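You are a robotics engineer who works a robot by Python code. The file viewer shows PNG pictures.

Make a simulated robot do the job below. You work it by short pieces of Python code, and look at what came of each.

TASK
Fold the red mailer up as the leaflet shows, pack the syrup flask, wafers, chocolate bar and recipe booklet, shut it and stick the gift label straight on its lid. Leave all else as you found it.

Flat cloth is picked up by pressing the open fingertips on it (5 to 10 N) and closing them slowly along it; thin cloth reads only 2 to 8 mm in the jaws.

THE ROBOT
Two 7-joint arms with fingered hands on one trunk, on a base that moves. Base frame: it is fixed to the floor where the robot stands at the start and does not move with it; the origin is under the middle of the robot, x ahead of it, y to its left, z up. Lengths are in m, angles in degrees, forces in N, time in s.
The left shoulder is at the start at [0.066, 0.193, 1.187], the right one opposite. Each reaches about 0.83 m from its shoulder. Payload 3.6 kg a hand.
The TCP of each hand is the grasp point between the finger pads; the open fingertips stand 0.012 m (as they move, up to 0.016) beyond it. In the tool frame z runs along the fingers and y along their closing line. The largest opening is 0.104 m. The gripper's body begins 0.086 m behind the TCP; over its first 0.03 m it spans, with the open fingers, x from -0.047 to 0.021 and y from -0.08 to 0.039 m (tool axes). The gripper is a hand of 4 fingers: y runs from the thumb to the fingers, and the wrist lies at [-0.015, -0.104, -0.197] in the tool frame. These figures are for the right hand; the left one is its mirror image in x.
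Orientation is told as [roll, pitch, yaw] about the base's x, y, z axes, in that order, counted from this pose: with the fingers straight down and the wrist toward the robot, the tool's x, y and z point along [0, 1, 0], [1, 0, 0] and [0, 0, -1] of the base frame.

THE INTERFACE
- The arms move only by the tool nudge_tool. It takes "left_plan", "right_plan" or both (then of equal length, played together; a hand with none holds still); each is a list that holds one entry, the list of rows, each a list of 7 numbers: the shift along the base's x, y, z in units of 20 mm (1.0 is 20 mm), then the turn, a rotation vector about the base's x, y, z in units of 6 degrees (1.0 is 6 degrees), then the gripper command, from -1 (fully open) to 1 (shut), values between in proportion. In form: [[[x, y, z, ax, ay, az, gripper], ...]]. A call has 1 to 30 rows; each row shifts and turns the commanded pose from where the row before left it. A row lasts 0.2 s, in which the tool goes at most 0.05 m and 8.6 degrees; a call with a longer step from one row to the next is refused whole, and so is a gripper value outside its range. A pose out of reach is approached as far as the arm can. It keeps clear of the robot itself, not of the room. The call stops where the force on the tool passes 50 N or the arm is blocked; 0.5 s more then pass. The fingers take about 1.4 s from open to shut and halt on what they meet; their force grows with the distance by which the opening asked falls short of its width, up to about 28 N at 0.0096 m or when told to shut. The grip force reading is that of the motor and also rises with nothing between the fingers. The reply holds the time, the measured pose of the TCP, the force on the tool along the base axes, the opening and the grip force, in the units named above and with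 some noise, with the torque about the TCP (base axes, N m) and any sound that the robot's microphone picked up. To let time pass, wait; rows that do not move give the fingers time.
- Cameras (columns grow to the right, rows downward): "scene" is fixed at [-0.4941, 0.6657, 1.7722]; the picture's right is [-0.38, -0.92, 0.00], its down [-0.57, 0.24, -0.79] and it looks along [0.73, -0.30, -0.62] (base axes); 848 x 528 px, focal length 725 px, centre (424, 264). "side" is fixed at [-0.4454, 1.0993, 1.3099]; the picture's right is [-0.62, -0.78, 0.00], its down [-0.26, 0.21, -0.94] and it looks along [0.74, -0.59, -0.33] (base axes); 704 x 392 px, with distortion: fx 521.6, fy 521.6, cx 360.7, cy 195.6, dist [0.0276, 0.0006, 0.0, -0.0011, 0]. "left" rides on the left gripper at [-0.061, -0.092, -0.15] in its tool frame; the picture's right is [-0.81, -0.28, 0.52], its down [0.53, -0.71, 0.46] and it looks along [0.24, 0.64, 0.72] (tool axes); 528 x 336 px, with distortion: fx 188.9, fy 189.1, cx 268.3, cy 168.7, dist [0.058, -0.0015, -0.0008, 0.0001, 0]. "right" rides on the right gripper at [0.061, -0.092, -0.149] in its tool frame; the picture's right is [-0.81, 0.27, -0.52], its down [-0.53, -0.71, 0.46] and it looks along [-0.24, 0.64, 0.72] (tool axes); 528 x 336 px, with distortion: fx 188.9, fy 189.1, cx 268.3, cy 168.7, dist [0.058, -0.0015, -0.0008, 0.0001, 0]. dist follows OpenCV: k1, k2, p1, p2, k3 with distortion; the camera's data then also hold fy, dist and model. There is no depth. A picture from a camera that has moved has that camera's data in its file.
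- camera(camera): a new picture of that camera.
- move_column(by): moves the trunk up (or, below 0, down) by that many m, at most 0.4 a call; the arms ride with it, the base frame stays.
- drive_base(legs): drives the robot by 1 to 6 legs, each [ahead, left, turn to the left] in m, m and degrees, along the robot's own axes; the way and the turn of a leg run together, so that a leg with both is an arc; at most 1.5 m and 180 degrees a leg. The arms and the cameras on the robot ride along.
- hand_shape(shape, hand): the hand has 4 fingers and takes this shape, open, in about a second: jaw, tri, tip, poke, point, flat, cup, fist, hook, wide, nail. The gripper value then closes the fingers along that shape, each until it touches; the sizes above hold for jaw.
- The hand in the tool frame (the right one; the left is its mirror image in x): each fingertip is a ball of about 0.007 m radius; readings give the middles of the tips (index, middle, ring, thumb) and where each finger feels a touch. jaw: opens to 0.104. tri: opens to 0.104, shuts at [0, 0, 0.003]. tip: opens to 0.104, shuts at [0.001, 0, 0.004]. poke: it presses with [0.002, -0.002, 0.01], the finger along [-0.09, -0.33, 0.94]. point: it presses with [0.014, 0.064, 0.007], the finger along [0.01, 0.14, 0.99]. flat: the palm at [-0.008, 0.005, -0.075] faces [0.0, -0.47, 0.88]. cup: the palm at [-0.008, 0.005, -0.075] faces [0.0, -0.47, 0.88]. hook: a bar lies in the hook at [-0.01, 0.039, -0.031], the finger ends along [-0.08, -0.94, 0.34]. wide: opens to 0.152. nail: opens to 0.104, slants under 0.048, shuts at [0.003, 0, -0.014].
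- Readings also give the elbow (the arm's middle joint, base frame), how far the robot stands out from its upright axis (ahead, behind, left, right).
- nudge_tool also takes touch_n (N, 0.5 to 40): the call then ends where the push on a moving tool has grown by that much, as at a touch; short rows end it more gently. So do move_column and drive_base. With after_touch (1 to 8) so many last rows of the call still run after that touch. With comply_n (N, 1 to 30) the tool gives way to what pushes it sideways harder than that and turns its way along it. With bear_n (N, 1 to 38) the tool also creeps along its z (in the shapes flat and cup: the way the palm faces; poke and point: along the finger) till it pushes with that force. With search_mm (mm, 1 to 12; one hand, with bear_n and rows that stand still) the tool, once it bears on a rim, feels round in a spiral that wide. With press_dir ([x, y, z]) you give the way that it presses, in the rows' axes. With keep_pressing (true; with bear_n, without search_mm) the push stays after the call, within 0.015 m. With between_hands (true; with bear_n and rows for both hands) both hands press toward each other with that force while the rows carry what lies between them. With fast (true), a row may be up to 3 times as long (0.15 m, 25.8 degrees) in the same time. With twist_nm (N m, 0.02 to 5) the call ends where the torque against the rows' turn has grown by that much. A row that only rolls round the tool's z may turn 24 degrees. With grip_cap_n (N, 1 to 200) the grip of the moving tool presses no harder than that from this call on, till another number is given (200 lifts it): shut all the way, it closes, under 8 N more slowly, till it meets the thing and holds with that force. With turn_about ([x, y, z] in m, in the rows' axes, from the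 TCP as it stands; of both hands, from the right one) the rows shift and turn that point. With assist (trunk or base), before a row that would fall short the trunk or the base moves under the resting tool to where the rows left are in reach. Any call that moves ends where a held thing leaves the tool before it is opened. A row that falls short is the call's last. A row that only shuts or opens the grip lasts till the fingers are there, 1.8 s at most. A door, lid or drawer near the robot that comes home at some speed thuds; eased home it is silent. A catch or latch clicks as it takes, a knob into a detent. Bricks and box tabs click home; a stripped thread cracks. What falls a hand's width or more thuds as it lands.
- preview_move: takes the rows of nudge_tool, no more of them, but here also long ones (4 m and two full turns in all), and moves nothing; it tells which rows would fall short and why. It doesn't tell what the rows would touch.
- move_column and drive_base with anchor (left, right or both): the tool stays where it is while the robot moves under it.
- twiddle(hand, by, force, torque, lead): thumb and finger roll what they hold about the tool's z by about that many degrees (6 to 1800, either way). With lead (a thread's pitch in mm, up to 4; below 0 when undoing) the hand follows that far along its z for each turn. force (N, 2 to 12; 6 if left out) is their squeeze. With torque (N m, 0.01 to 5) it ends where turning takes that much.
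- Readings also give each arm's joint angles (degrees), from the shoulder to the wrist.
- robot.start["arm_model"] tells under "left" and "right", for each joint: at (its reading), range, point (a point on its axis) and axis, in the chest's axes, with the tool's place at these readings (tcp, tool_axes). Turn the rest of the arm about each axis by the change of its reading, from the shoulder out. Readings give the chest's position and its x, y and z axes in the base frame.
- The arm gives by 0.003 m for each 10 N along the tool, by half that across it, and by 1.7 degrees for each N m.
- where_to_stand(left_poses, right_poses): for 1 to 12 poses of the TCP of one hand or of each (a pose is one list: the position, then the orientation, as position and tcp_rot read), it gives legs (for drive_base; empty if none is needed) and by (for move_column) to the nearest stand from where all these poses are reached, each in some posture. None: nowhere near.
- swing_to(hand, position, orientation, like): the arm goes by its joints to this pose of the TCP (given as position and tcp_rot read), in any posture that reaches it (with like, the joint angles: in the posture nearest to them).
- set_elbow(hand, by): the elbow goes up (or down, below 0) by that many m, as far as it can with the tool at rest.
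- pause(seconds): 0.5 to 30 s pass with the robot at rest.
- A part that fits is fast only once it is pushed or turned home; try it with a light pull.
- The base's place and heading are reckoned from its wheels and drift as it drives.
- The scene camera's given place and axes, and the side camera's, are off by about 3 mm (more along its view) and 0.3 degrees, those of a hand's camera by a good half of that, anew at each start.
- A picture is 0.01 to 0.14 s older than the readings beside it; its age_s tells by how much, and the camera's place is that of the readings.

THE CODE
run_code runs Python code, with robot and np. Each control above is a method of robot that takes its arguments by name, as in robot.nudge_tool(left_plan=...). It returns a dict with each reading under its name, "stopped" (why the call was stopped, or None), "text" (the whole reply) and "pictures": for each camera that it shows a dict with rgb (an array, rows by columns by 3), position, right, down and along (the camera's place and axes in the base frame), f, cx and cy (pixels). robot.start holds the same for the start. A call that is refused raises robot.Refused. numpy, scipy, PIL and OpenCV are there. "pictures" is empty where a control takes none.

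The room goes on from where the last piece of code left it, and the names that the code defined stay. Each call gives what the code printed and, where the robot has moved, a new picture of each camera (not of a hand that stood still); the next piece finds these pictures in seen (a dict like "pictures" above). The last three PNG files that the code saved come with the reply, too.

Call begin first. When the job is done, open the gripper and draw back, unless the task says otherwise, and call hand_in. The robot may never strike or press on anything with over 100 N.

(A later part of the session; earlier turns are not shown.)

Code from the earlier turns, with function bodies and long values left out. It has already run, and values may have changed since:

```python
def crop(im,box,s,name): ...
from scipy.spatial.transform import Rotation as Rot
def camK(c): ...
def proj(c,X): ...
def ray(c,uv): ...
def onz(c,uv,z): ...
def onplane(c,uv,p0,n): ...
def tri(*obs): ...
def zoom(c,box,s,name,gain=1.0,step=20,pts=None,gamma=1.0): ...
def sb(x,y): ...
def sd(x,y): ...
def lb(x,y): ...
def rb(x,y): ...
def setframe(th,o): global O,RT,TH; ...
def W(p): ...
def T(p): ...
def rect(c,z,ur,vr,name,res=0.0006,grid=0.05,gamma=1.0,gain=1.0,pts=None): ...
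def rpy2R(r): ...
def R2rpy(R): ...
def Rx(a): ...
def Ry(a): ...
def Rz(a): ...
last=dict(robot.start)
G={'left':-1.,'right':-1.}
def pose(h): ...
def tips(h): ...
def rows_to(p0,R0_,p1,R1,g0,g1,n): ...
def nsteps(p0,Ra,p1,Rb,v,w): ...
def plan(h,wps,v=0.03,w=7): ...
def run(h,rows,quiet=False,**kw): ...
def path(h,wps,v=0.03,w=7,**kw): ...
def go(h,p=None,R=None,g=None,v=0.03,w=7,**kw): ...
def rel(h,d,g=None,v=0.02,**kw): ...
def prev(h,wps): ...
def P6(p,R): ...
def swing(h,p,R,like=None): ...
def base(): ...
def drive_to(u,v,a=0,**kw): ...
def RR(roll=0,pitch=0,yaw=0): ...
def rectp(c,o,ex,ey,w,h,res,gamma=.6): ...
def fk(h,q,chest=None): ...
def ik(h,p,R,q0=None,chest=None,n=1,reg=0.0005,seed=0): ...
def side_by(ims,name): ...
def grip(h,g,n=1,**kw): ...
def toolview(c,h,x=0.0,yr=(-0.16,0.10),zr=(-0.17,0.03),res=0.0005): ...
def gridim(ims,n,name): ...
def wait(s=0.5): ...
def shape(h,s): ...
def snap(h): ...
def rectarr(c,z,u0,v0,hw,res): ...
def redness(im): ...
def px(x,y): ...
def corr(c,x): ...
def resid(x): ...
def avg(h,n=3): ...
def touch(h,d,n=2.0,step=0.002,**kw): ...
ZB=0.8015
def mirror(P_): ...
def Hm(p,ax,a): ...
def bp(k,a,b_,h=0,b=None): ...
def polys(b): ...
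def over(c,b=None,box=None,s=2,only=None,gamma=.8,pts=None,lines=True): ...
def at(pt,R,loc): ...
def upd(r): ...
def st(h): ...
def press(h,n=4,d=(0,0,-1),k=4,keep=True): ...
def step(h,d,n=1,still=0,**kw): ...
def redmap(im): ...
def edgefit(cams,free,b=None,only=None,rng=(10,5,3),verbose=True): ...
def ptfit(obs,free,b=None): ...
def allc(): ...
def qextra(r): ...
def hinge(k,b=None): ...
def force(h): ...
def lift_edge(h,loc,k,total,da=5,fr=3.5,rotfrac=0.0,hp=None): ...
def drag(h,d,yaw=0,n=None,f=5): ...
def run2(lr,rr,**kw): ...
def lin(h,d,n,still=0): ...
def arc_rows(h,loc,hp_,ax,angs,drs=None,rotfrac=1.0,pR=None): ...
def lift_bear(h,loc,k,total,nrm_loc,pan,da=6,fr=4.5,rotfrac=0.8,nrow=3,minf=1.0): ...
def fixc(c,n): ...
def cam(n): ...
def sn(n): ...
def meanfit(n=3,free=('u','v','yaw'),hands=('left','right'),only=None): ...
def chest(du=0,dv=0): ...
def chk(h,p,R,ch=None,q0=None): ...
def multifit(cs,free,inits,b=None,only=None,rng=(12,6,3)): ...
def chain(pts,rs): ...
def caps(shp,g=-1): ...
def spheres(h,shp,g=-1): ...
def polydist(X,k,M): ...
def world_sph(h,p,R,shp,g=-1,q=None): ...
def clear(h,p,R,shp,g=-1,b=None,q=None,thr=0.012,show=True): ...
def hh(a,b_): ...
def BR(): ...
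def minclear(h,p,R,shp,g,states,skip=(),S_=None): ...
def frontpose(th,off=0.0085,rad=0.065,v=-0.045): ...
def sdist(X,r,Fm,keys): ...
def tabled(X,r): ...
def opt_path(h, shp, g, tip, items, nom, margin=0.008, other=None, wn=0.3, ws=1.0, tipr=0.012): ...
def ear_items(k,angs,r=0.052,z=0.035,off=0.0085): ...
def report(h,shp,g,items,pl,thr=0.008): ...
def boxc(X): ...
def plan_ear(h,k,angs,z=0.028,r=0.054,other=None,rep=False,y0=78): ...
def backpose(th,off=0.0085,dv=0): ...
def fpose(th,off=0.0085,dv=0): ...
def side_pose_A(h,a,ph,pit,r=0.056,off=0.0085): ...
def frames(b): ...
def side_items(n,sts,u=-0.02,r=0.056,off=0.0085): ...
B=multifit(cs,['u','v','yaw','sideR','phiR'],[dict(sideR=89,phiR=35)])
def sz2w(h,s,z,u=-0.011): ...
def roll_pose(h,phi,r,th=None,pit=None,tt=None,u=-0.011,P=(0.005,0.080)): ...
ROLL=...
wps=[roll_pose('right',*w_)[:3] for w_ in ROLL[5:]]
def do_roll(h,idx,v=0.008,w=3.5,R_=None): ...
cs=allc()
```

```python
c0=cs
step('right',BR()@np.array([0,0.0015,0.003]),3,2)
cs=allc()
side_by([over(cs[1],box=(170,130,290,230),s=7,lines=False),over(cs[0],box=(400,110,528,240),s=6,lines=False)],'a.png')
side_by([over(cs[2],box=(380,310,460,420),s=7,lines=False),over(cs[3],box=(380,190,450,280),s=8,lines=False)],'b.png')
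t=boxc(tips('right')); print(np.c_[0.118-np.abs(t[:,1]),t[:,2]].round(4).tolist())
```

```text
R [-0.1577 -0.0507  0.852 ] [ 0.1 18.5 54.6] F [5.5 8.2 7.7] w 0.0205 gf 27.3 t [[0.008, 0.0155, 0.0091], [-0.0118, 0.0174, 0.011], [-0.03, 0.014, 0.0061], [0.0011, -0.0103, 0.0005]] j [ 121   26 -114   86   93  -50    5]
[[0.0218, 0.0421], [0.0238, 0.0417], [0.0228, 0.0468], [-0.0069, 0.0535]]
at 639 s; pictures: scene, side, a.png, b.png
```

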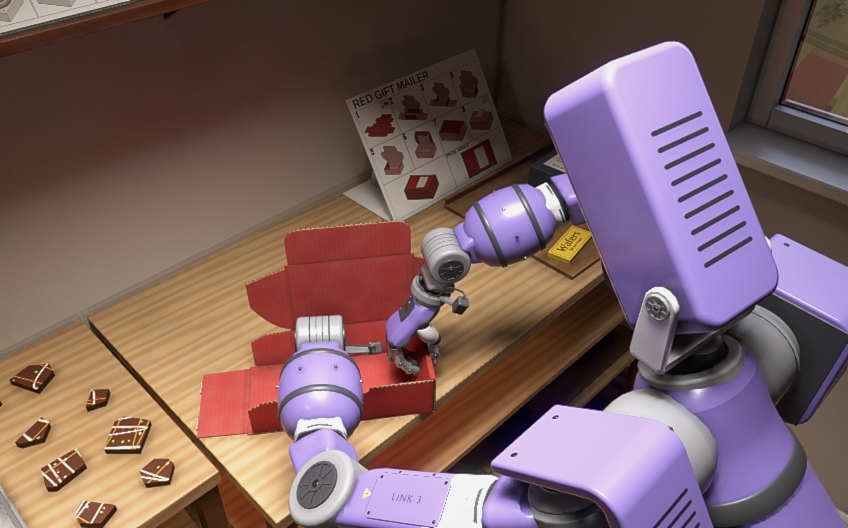

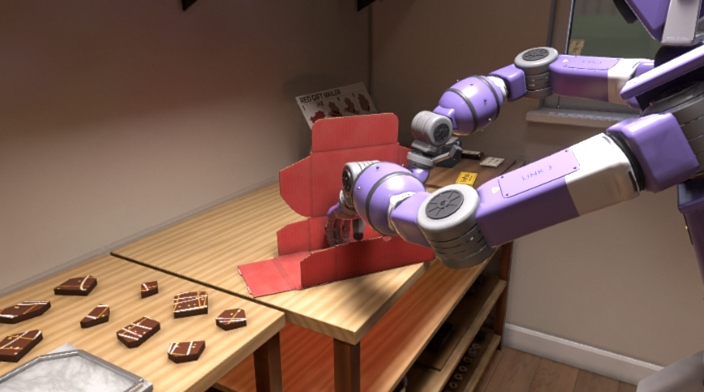

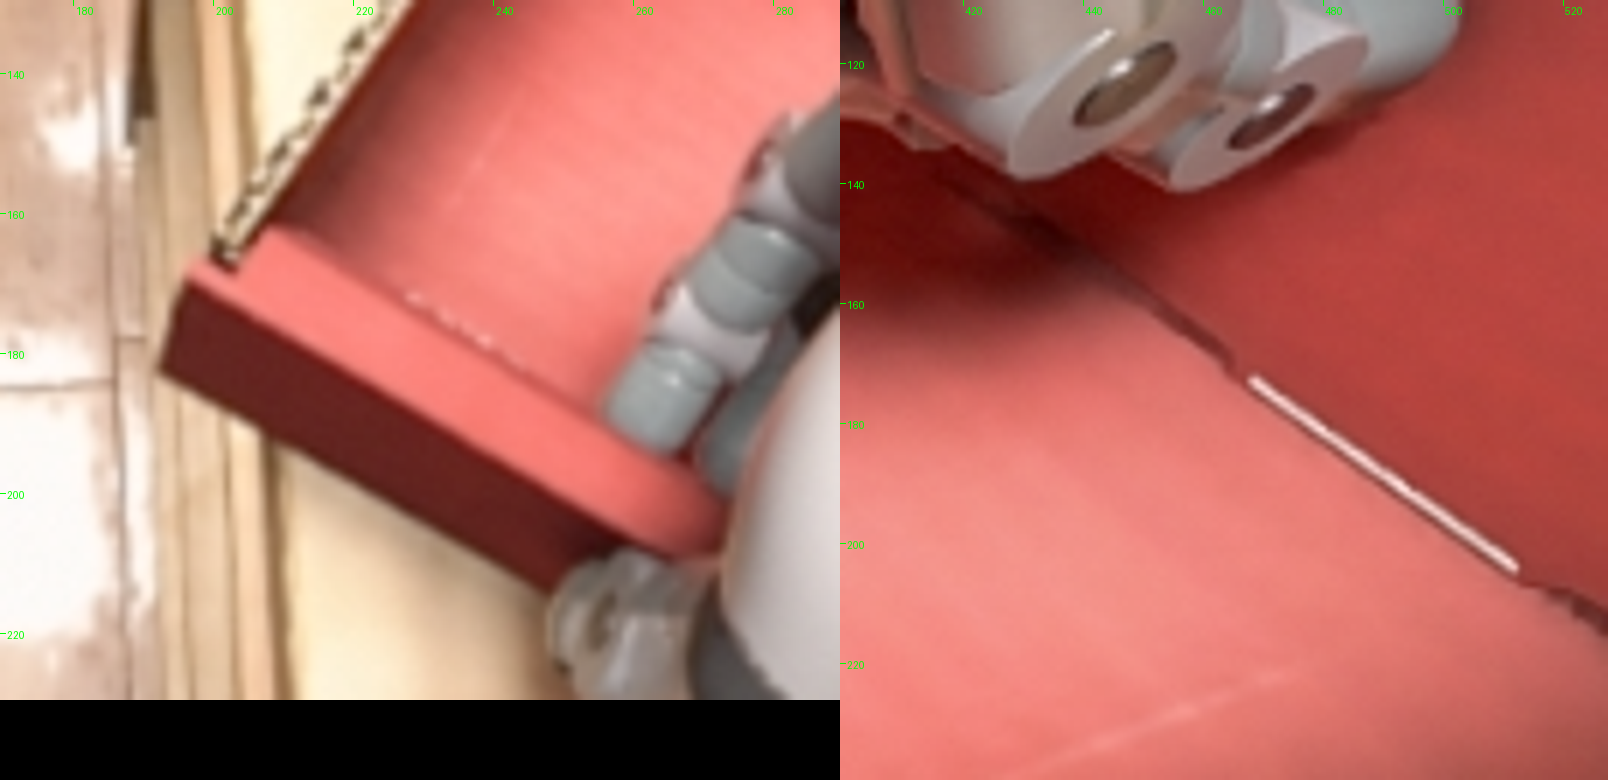

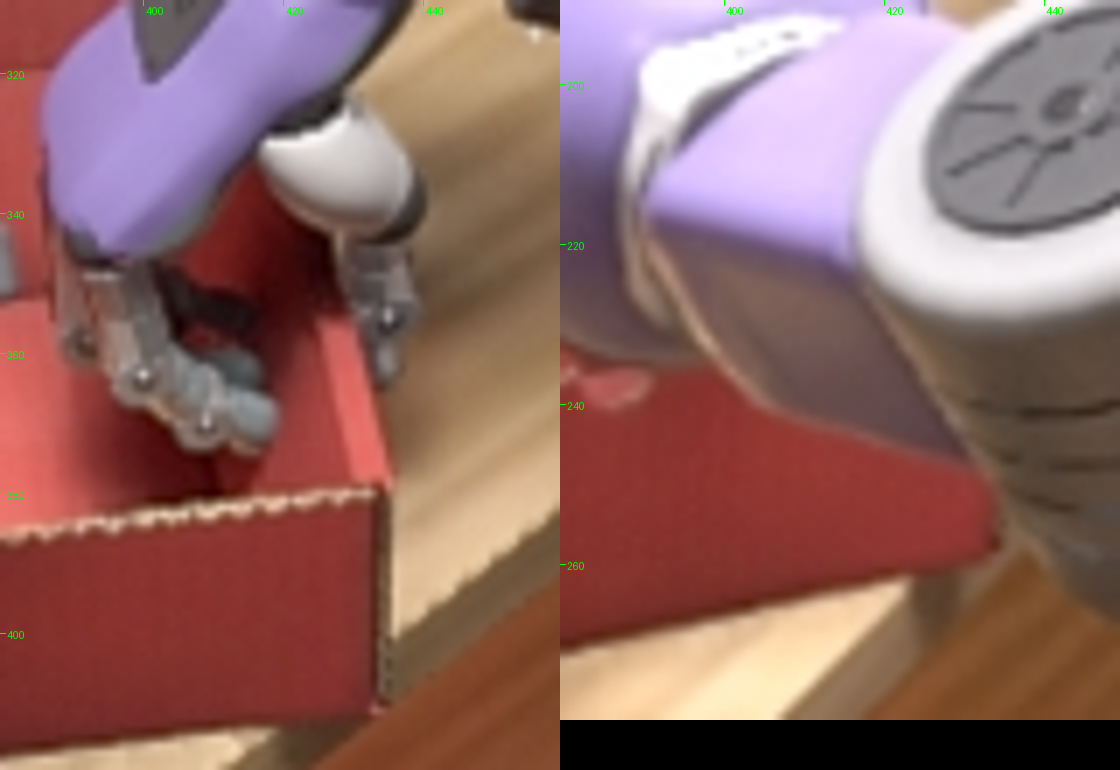

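```python
for px in [(468,172),(512,204)]: print(boxc(T(onz(cs[0],px,0.803))) if True else '')
step('right',BR()@np.array([0,0.003,0.003]),3,2)
t=boxc(tips('right')); print(np.c_[0.118-np.abs(t[:,1]),t[:,2]].round(4).tolist()); st('left')
```

```text
[-0.0265 -0.0896  0.0015]
[-0.0504 -0.0894  0.0015]
R [-0.1588 -0.0529  0.8525] [ 0.2 19.5 54.4] F [2.7 2.8 3.8] w 0.019 gf 28.1 t [[0.0074, 0.011, 0.0045], [-0.0121, 0.0139, 0.0096], [-0.0275, 0.0104, 0.0021], [0.0007, -0.0084, 0.0003]] j [ 121   26 -114   86   94  -51    5]
[[0.017, 0.0433], [0.0198, 0.0432], [0.0171, 0.0473], [-0.0082, 0.0552]]
L [-0.0455  0.0592  0.8158] [ -0.1  -0.1 -35.4] F [-1.2 -0.2 11.8] w 0.0458 gf 0.0 t [[-0.0105, 0.0324, 0.0123], [0.0079, 0.0289, 0.0114], None, [-0.0036, -0.0352, 0.0117]] j [ 85  22 -62  68  55 -54   3]
at 641 s; pictures: scene, side
```

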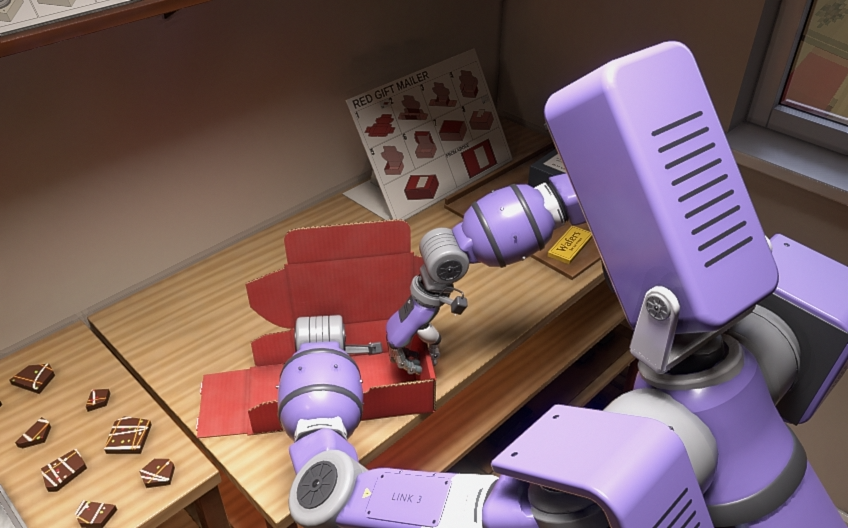

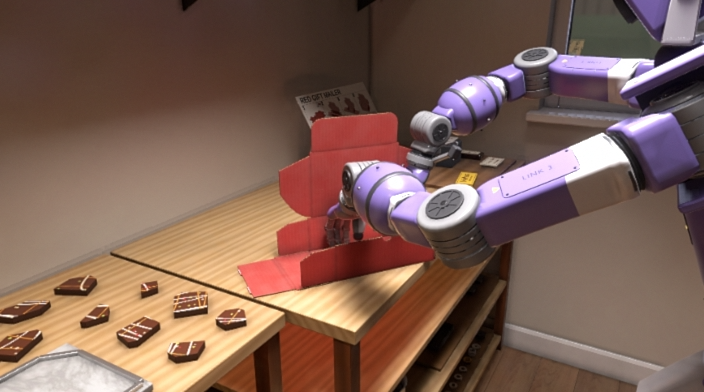

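```python
def tilt(h,dp,loc,d=(0,0,0),n=3,still=2,**kw):
    p,R=pose(h); ax=R@np.array([1.,0,0])  # pitch about tool x
    Rn=Rot.from_rotvec(ax*np.radians(dp)).as_matrix()@R; c=p+R@np.array(loc); pn=c-Rn@np.array(loc)+np.array(d)
    return run(h,rows_to(p,R,pn,Rn,G[h],G[h],n)+[[0,0,0,0,0,0,G[h]]]*still,**kw)
def sz(h):
    t=boxc(tips(h)); print('   s,z',np.c_[0.118-np.abs(t[:,1]),t[:,2]].round(4).tolist())
p,R=pose('right'); print(R2rpy(Rot.from_rotvec(R[:,0]*np.radians(-4)).as_matrix()@R))
tilt('right',-4,(0,-0.008,0),(0,0,0.001)); sz('right')
c=cam('left'); over(c,box=(300,40,528,300),s=3.5,lines=False).save('a.png')
```

```text
[ 0.1956 15.5    54.4322]
  >> heard: click, click
R [-0.1585 -0.0536  0.8507] [ 0.3 16.8 54.6] F [ 0.1 -2.1  2. ] w 0.0116 gf 12.3 t [[0.0056, 0.0068, 0.0051], [-0.0112, 0.0072, 0.0055], [-0.0282, 0.0065, 0.0011], [0.0002, -0.0044, 0.0002]] j [ 121   28 -114   89   92  -48    6]
   s,z [[0.0139, 0.0425], [0.0151, 0.0424], [0.0156, 0.0455], [-0.0064, 0.0498]]
at 642 s; pictures: scene, right, side, a.png
```

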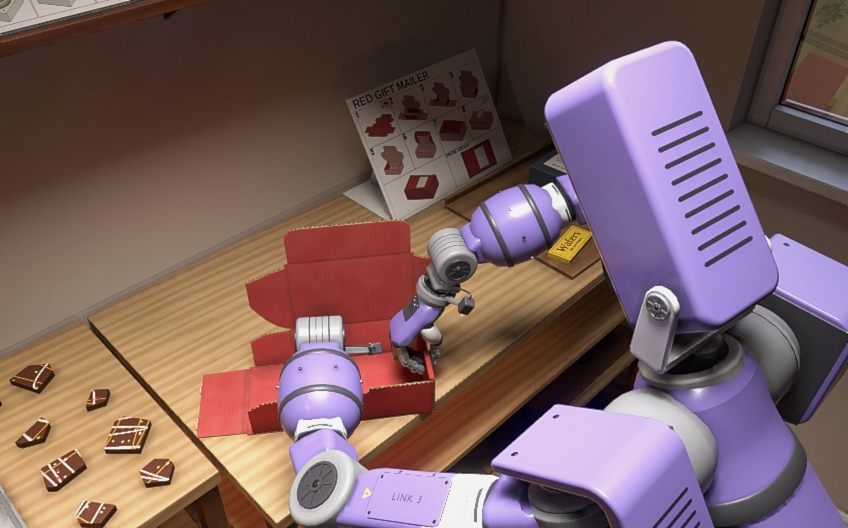

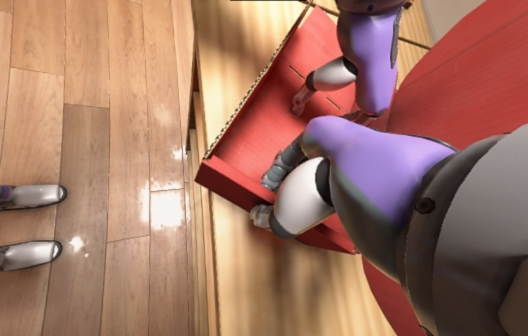

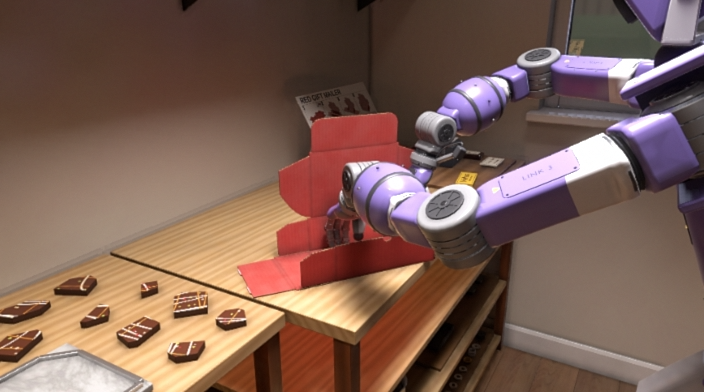

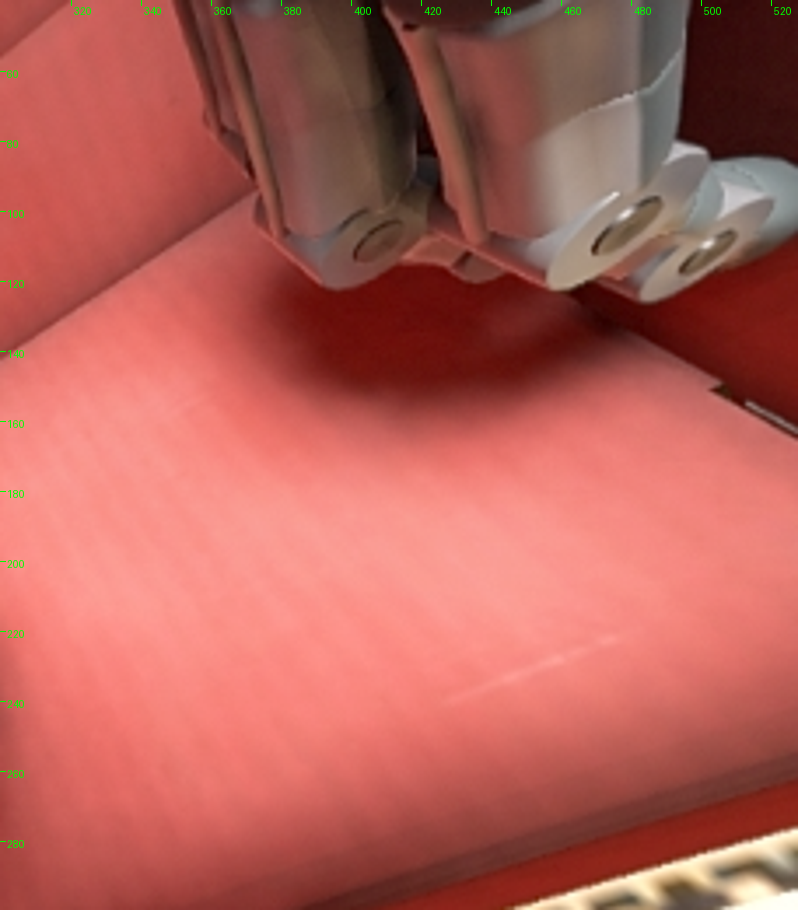

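```python
grip('right',0.6,2); grip('right',0.35,2); sz('right')
p,R=pose('right')
go('right',p+np.array([0,0,0.07])+BR()@np.array([0,-0.002,0]),BR()@RR(0,8,90),v=0.012,w=3)
cs=allc()
side_by([over(cs[2],box=(280,180,620,460),s=2.6,lines=False),over(cs[1],s=1.9,lines=False)],'a.png')
over(cs[0],s=2,lines=False).save('b.png')
```

```text
>> heard: click, click, click, click, click, click
R [-0.1601 -0.0523  0.8509] [ 0.3 16.9 54.6] F [ 0.4 -0.4  0.4] w 0.0196 gf 0.0 t  j [ 121   28 -114   88   92  -48    6]
R [-0.1598 -0.0525  0.8508] [ 0.3 16.9 54.6] F [ 0.1 -0.2 -0. ] w 0.0322 gf 0.0 t  j [ 121   28 -114   88   92  -48    6]
   s,z [[0.0257, 0.0395], [0.0263, 0.0379], [0.0268, 0.0415], [-0.0204, 0.054]]
R [-0.1599 -0.0547  0.9206] [-0.1  7.9 54.5] F [ 0.4 -0.5  0. ] w 0.0322 gf 0.1 t  j [ 127   37 -111   99   92  -45    8]
at 647 s; pictures: scene, right, side, a.png, b.png
```

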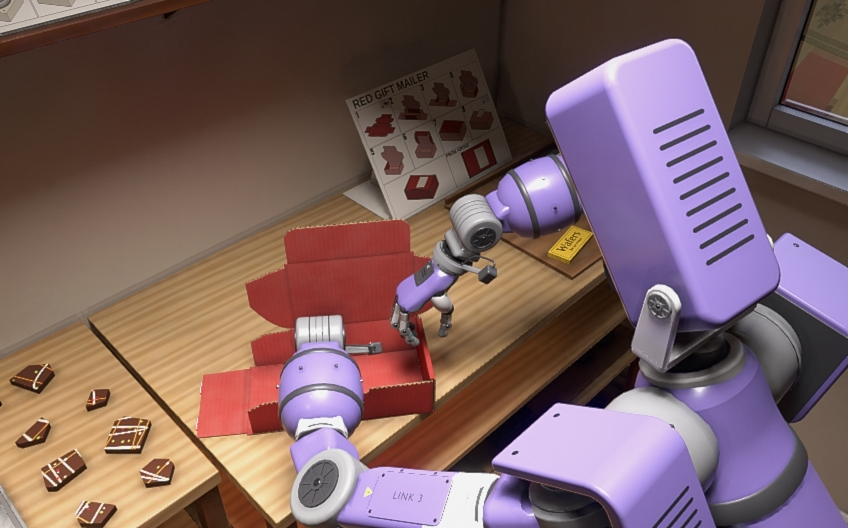

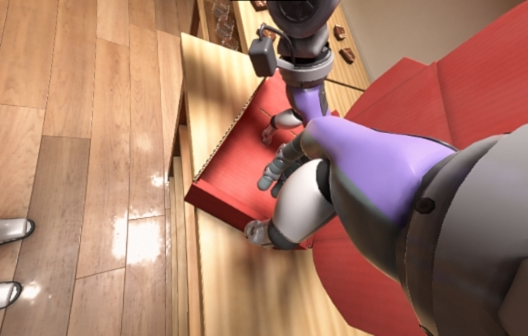

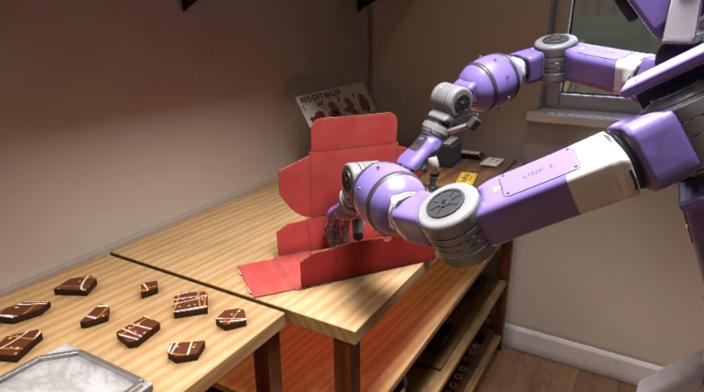

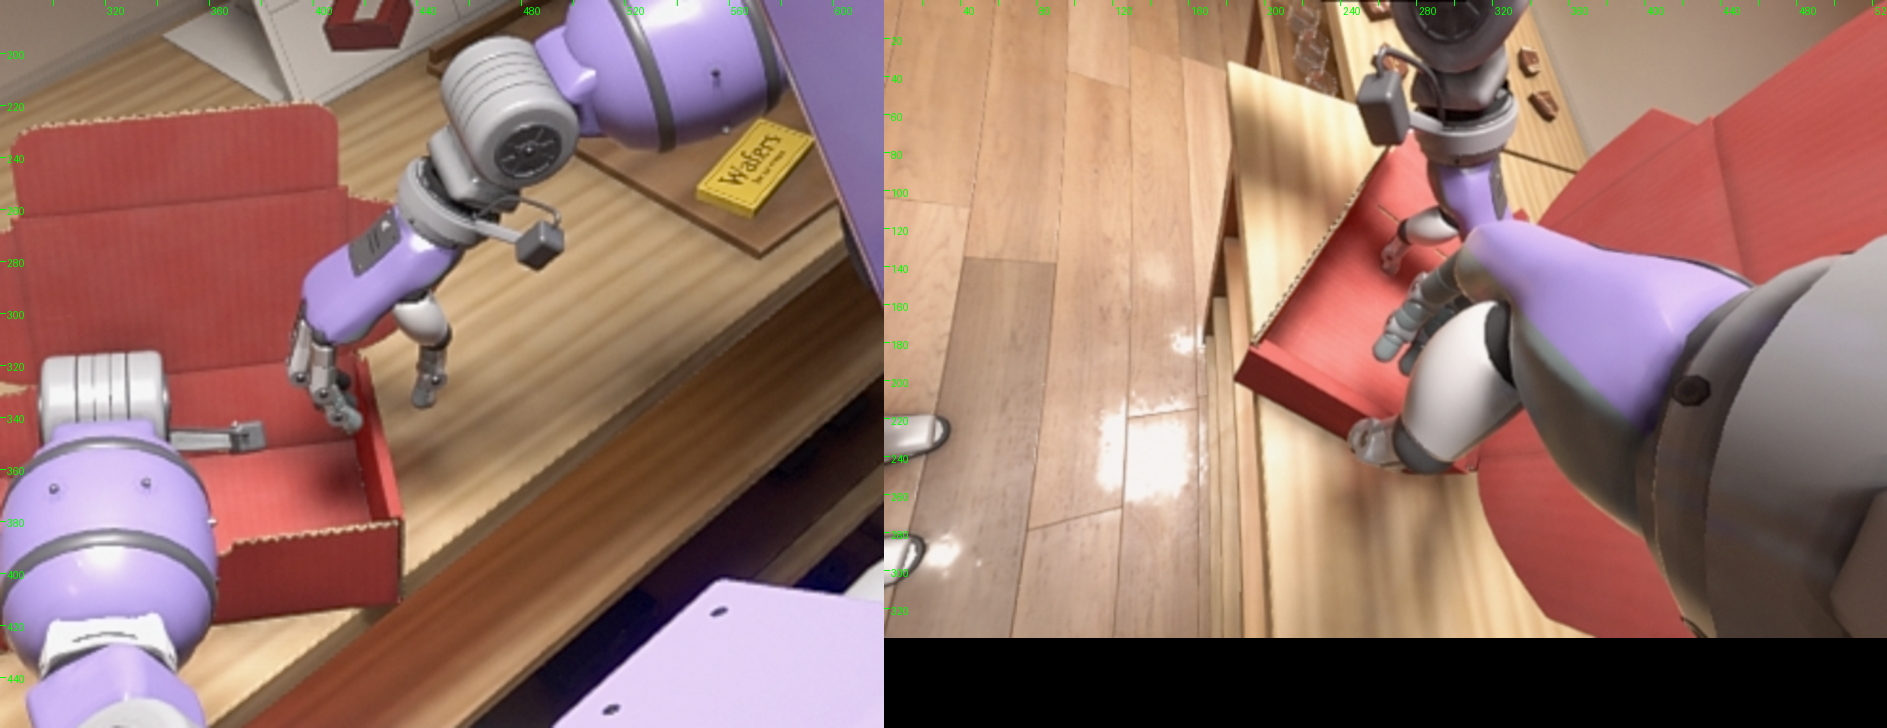

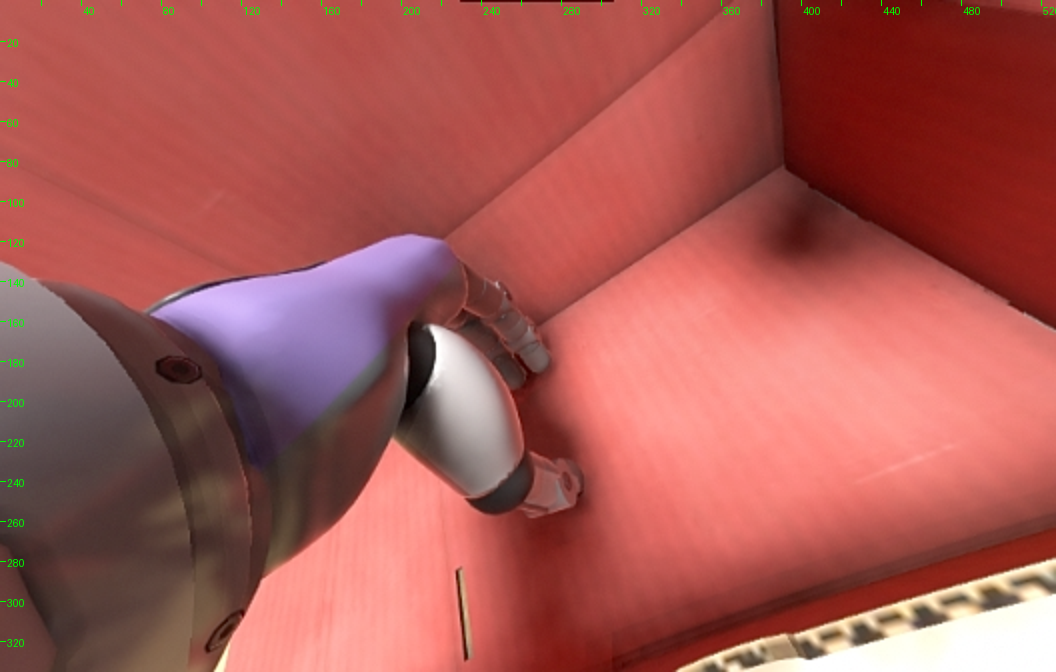

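```python
B.update(sideR=90,phiR=180,efR=90,ebR=90)
go('right',[-0.20,-0.17,0.99],RR(0,0,40),v=0.02,w=5)
step('left',[0,0,0.006],3,1)
p,R=pose('left')
path('left',[(p+BR()@np.array([-0.014,0,0.004]),R),(p+BR()@np.array([-0.022,0,0.10]),R),(p+BR()@np.array([-0.09,0.03,0.17]),R)],v=0.015)
cs=allc()
b=edgefit(cs,['u','v','yaw','front','back','lid','tuck','dustL','dustR','efL','ebL','sideL'])
side_by([over(cs[2],b,box=(180,180,520,460),s=2.6),over(cs[3],b,box=(220,90,480,320),s=3)],'a.png')
side_by([over(cs[0],b,s=1.7),over(cs[1],b,s=1.7)],'b.png')
```

```text
R [-0.2015 -0.1704  0.9911] [ 0.1  0.  39.8] F [ 0.4  0.2 -0.1] w 0.0322 gf 0.1 t  j [ 135   65 -109  119   85  -48   17]
L [-0.0458  0.0604  0.8158] [  0.    0.1 -35.3] F [ 0.4 -0.4  2.5] w 0.0467 gf 0.0 t [None, [0.0078, 0.0296, 0.0116], None, None] j [ 84  22 -62  67  55 -54   3]
L [-0.1017  0.1388  0.9851] [ -0.    0.4 -35.3] F [ 0.6 -0.1  0.5] w 0.0473 gf 0.1 t  j [ 93  41 -53  96  66 -75  10]
fit {'u': -0.0849, 'v': 0.0326, 'yaw': -35.2, 'front': 87.3, 'back': 85.2, 'lid': 5.7, 'tuck': 3.7, 'dustL': 0.8, 'dustR': 1.9, 'efL': -1.8, 'ebL': -0.4, 'sideL': 0.7} n [255, 285, 283, 199] med 0.61
at 653 s; pictures: scene, right, left, side, a.png, b.png
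```

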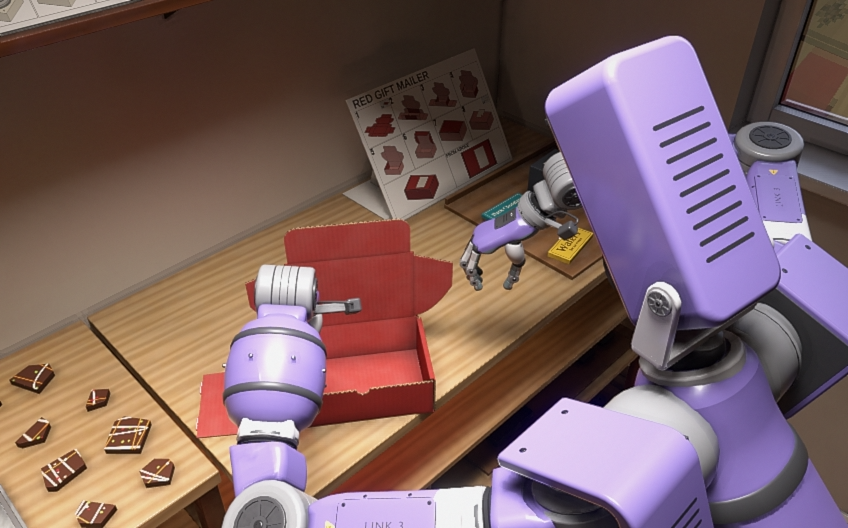

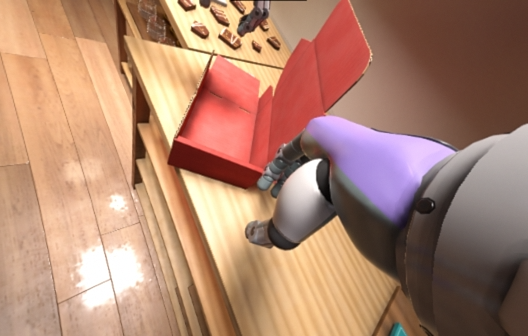

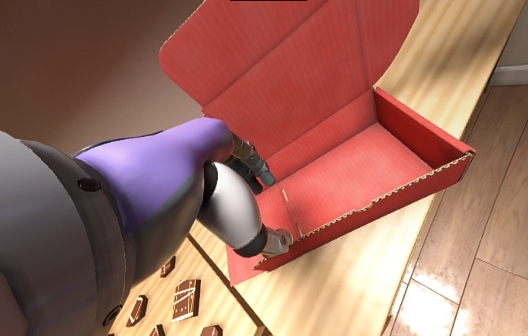

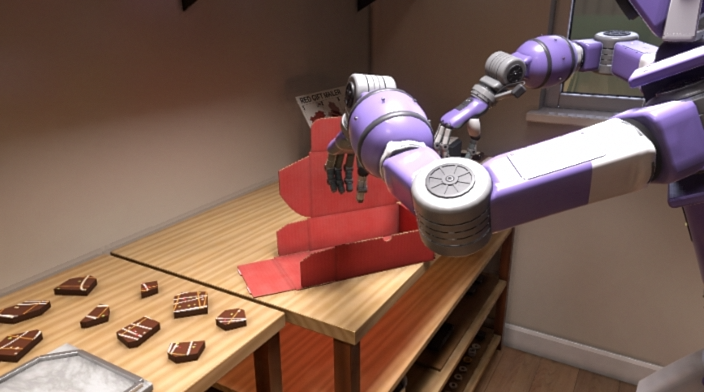

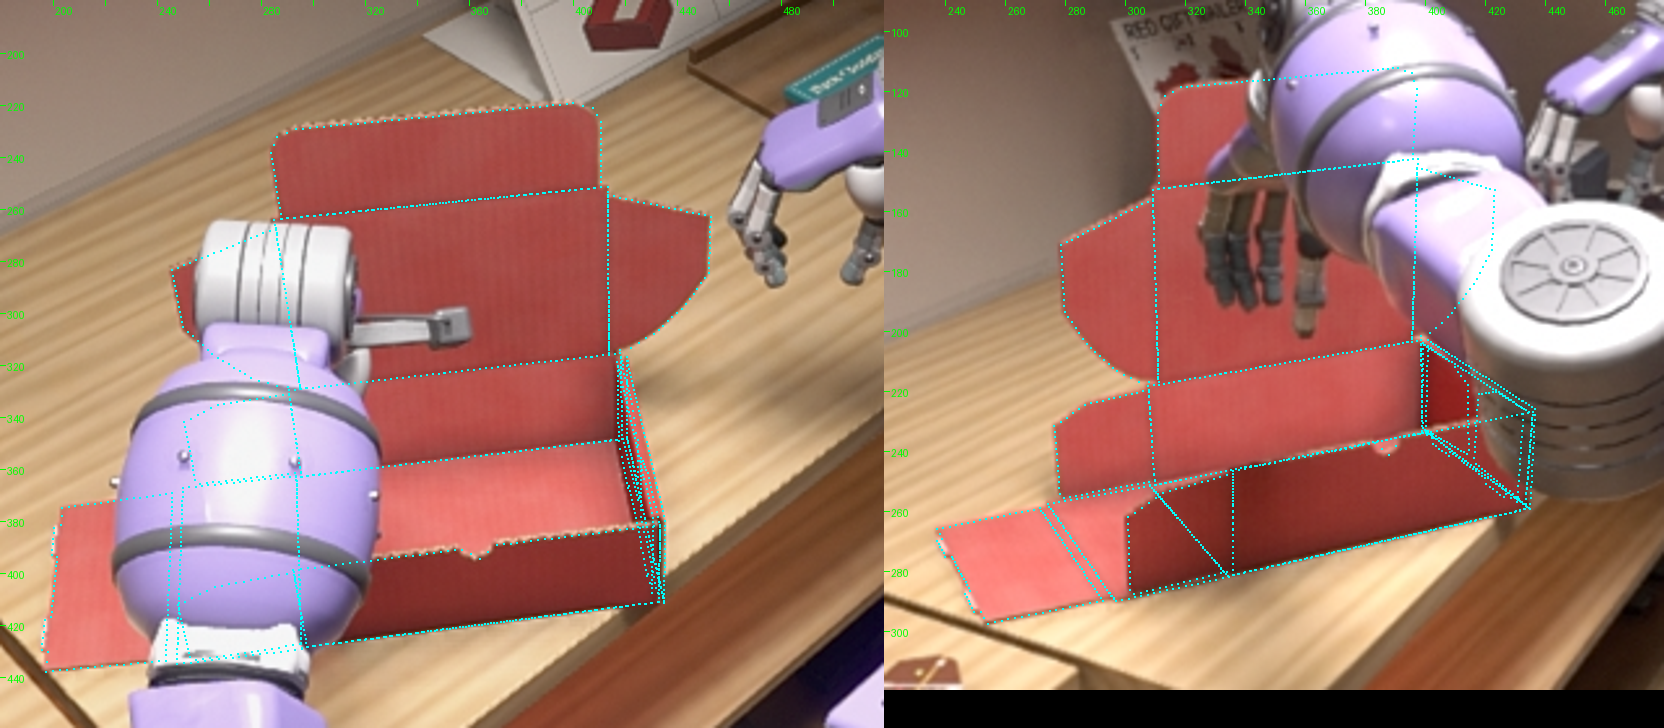

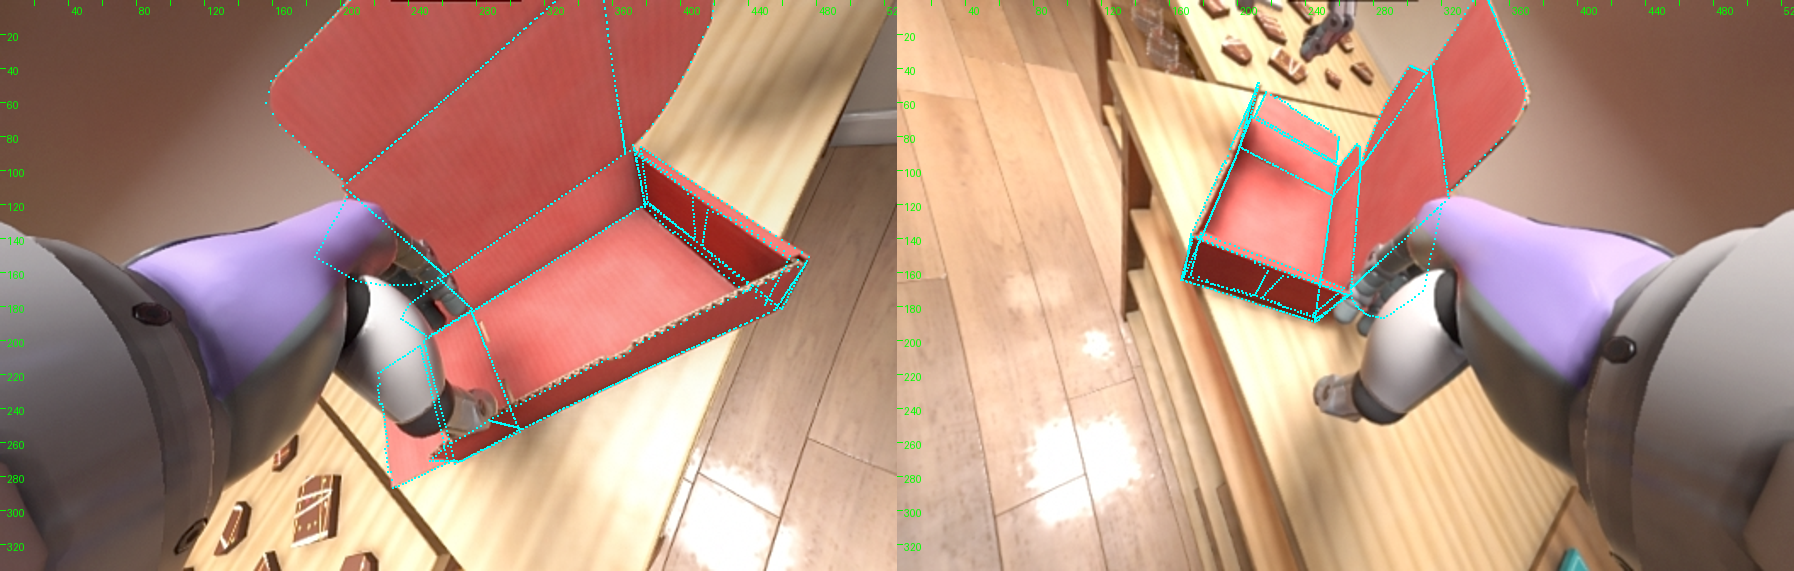

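```python
B.update(b)
def bw(x,b=None):
    b=B if b is None else b; return np.array([b['u'],b['v'],ZB])+Rz(b['yaw'])@np.array(x,float)
loc=np.array([-0.079,0.032,0.056])
Bs=[dict(B,u=np.interp(t,[0,.5,1],[B['u'],-0.06,-0.085]),v=B['v']+t*(-0.03-B['v']),yaw=B['yaw']+t*(35.5-B['yaw'])) for t in np.linspace(0,1,7)]
q=None
for bb in Bs:
    q=chk('left',bw(loc,bb),Rz(bb['yaw'])@RR(),q0=q)
wps=[(bw(loc+[0,0,0.07]),BR()@RR(),0.3),(bw(loc),BR()@RR())]+[(bw(loc,bb),Rz(bb['yaw'])@RR()) for bb in Bs[1:]]
print(robot.preview_move(left_plan=[plan('left',wps,0.2,30)])['text'])
clear('left',bw(loc),BR()@RR(),'jaw',0.3,thr=0.03);
```

```text
left [-0.131   0.1043  0.8575] [  0.   0. -35.] err 0.000 [ 84.  42. -67.  99.  55. -58.  19.] marg 44 elb [-0.41  0.39  1.05]
left [-0.1364  0.0829  0.8575] [  0.   0. -23.] err 0.000 [ 87.  39. -72. 103.  44. -63.  41.] marg 41 elb [-0.4   0.37  1.05]
left [-0.1392  0.059   0.8575] [  0.   0. -12.] err 0.000 [ 91.  34. -79. 104.  36. -71.  60.] marg 40 elb [-0.38  0.35  1.06]
left [-0.1391  0.0331  0.8575] [0. 0. 0.] err 0.000 [ 96.  27. -86. 101.  35. -79.  78.] marg 36 elb [-0.35  0.32  1.07]
left [-0.1522  0.0058  0.8575] [ 0.  0. 12.] err 0.000 [103.  20. -94.  99.  38. -86.  96.] marg 28 elb [-0.33  0.28  1.1 ]
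left [-0.1619 -0.022   0.8575] [ 0.  0. 24.] err 0.000 [ 108.   11. -101.   94.   45.  -91.  112.] marg 23 elb [-0.32  0.23  1.12]
left [-0.1679 -0.0498  0.8575] [ 0.  0. 36.] err 0.000 [ 110.    1. -104.   85.   53.  -95.  123.] marg 19 elb [-0.31  0.18  1.13]
every row is in reach
left fingertips at the last pose, as now bent (base frame): [[0.336, 0.342, 0.853], [0.321, 0.351, 0.853], [0.308, 0.36, 0.857], [0.298, 0.293, 0.854]]
     front:16@(-6,25,4)
at 653 s; pictures: scene, side
```

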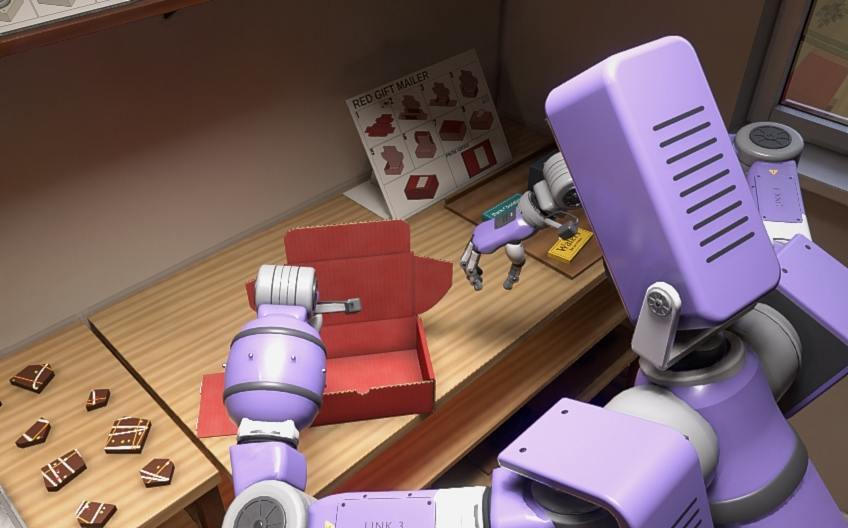

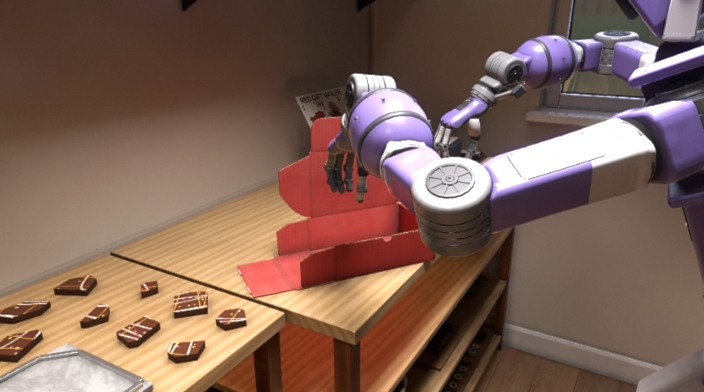

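```python
go('right',[-0.22,-0.37,1.02],RR(0,0,20),v=0.03,w=6)
path('left',[(bw(loc+[0,0,0.06]),BR()@RR(),0.4),(bw(loc),BR()@RR())],v=0.015)
grip('left',0.8,1,grip_cap_n=12); grip('left',1,3,grip_cap_n=12)
p,R=pose('left'); loc2=boxc(p); print(loc2)
Bs=[dict(B,u=np.interp(t,[0,.5,1],[B['u'],-0.065,-0.085]),v=np.interp(t,[0,.2,1],[B['v'],-0.005,-0.03]),yaw=B['yaw']+t*(35.5-B['yaw'])) for t in np.linspace(0,1,11)]
path('left',[(bw(loc2,bb),Rz(bb['yaw'])@RR()) for bb in Bs[1:6]],v=0.008,w=3)
```

```text
R [-0.2199 -0.3702  1.0206] [ 0.3  0.3 19.9] F [ 0.6 -0.2 -0.2] w 0.0322 gf 0.0 t  j [ 135   89 -102  111   91  -59    3]
L [-0.1311  0.1027  0.8557] [  0.    0.  -35.1] F [ 0.6 -0.3 -0.3] w 0.0316 gf 0.0 t  j [ 77  39 -58  98  52 -62  15]
L [-0.1306  0.1023  0.8566] [  0.1  -0.1 -35.1] F [-0.2  0.1 -0. ] w 0.0108 gf 0.1 t  j [ 77  39 -58  98  52 -62  15]
L [-0.1306  0.1022  0.8564] [  0.1  -0.1 -35.2] F [ 0.3 -0.1  0.2] w 0.0 gf 12.0 t [[-0.0065, 0.001, 0.0048], [0.0114, -0.0012, 0.0029], [0.0278, -0.0021, 0.0014], [-0.0004, -0.0028, 0.0021]] j [ 77  39 -58  98  52 -62  15]
[-0.0775  0.0305  0.0549]
L [-0.1428  0.0169  0.8576] [-0.2  0.2 -0.1] F [ 0.2 -0.3  0. ] w 0.0 gf 11.9 t [[-0.0066, 0.0006, 0.0042], [0.0099, -0.0019, 0.0046], [0.0279, -0.0018, 0.0], [-0.0004, -0.0026, 0.0023]] j [ 75  20 -61 100  20 -88  60]
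at 664 s; pictures: scene, right, left, side
```

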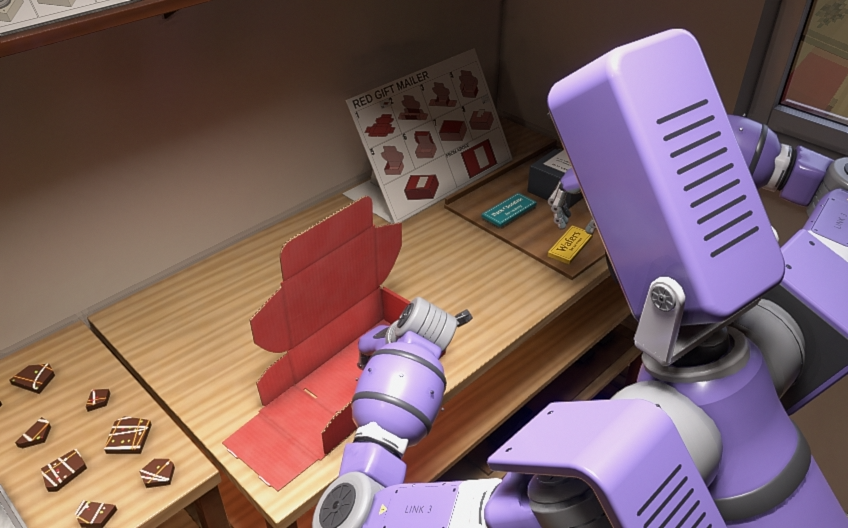

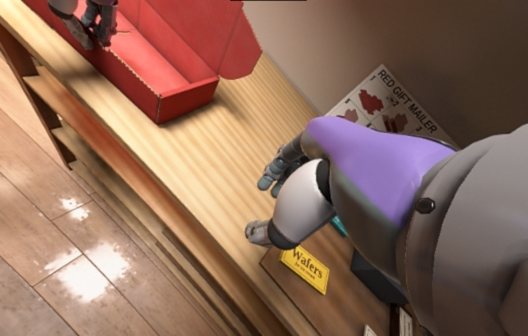

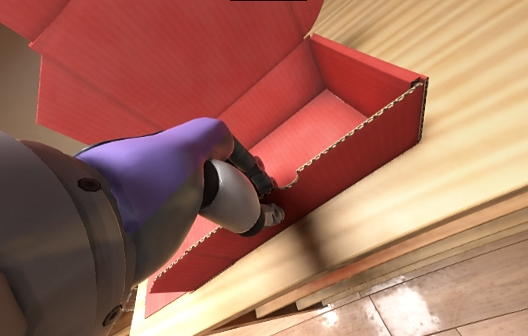

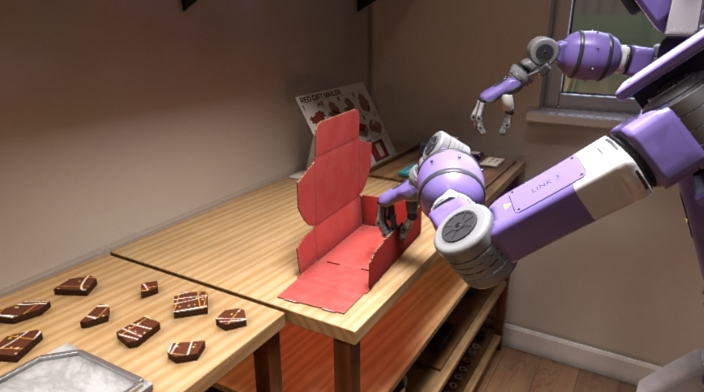

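```python
path('left',[(bw(loc2,bb),Rz(bb['yaw'])@RR()) for bb in Bs[6:]],v=0.008,w=3)
B.update(Bs[-1])
grip('left',0.5,2,grip_cap_n=200)
rel('left',[0,0,0.075],v=0.015)
path('left',[([-0.21,0.05,0.97],RR(0,0,10)),([-0.22,0.20,0.98],RR(0,-10,-30))],v=0.025,w=6)
cs=allc()
b=edgefit(cs,['u','v','yaw','front','back','lid','tuck','dustL','dustR','efL','ebL','sideL'])
side_by([over(cs[2],b,box=(220,180,560,500),s=2.6),over(cs[3],b,box=(260,90,520,350),s=3)],'a.png')
side_by([over(cs[0],b,s=1.7),over(cs[1],b,s=1.7)],'b.png')
```

```text
L [-0.1661 -0.05    0.8579] [ 0.1  0.  35.5] F [-0.6  0.4  0.5] w 0.0 gf 11.9 t [[-0.0066, -0.0007, 0.0038], [0.0108, -0.0013, 0.0041], [0.0283, -0.0016, -0.0004], [0.0004, -0.0031, 0.0029]] j [  76   -3  -64   83    5 -112   91]
L [-0.1662 -0.0496  0.8579] [ 0.   0.  35.5] F [-0.1 -0.3  0.3] w 0.0264 gf 0.1 t  j [  76   -3  -64   83    5 -112   91]
L [-0.1656 -0.0502  0.9306] [ 0.   0.  35.5] F [-0.2 -0.5  1.2] w 0.0264 gf 0.0 t  j [  96    2  -76   88   32 -115  105]
L [-0.2203  0.1996  0.9808] [  0.  -10.3 -30.1] F [-0.4  0.9  0.3] w 0.0264 gf 0.2 t  j [102  77 -79 130  62 -46  32]
fit {'u': -0.0869, 'v': -0.0273, 'yaw': 39.0, 'front': 89.0, 'back': 85.4, 'lid': 5.7, 'tuck': 3.3, 'dustL': 1.6, 'dustR': 2.5, 'efL': -1.4, 'ebL': -0.8, 'sideL': 1.3} n [301, 195, 206, 332] med 0.72
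at 674 s; pictures: scene, left, side, a.png, b.png
```

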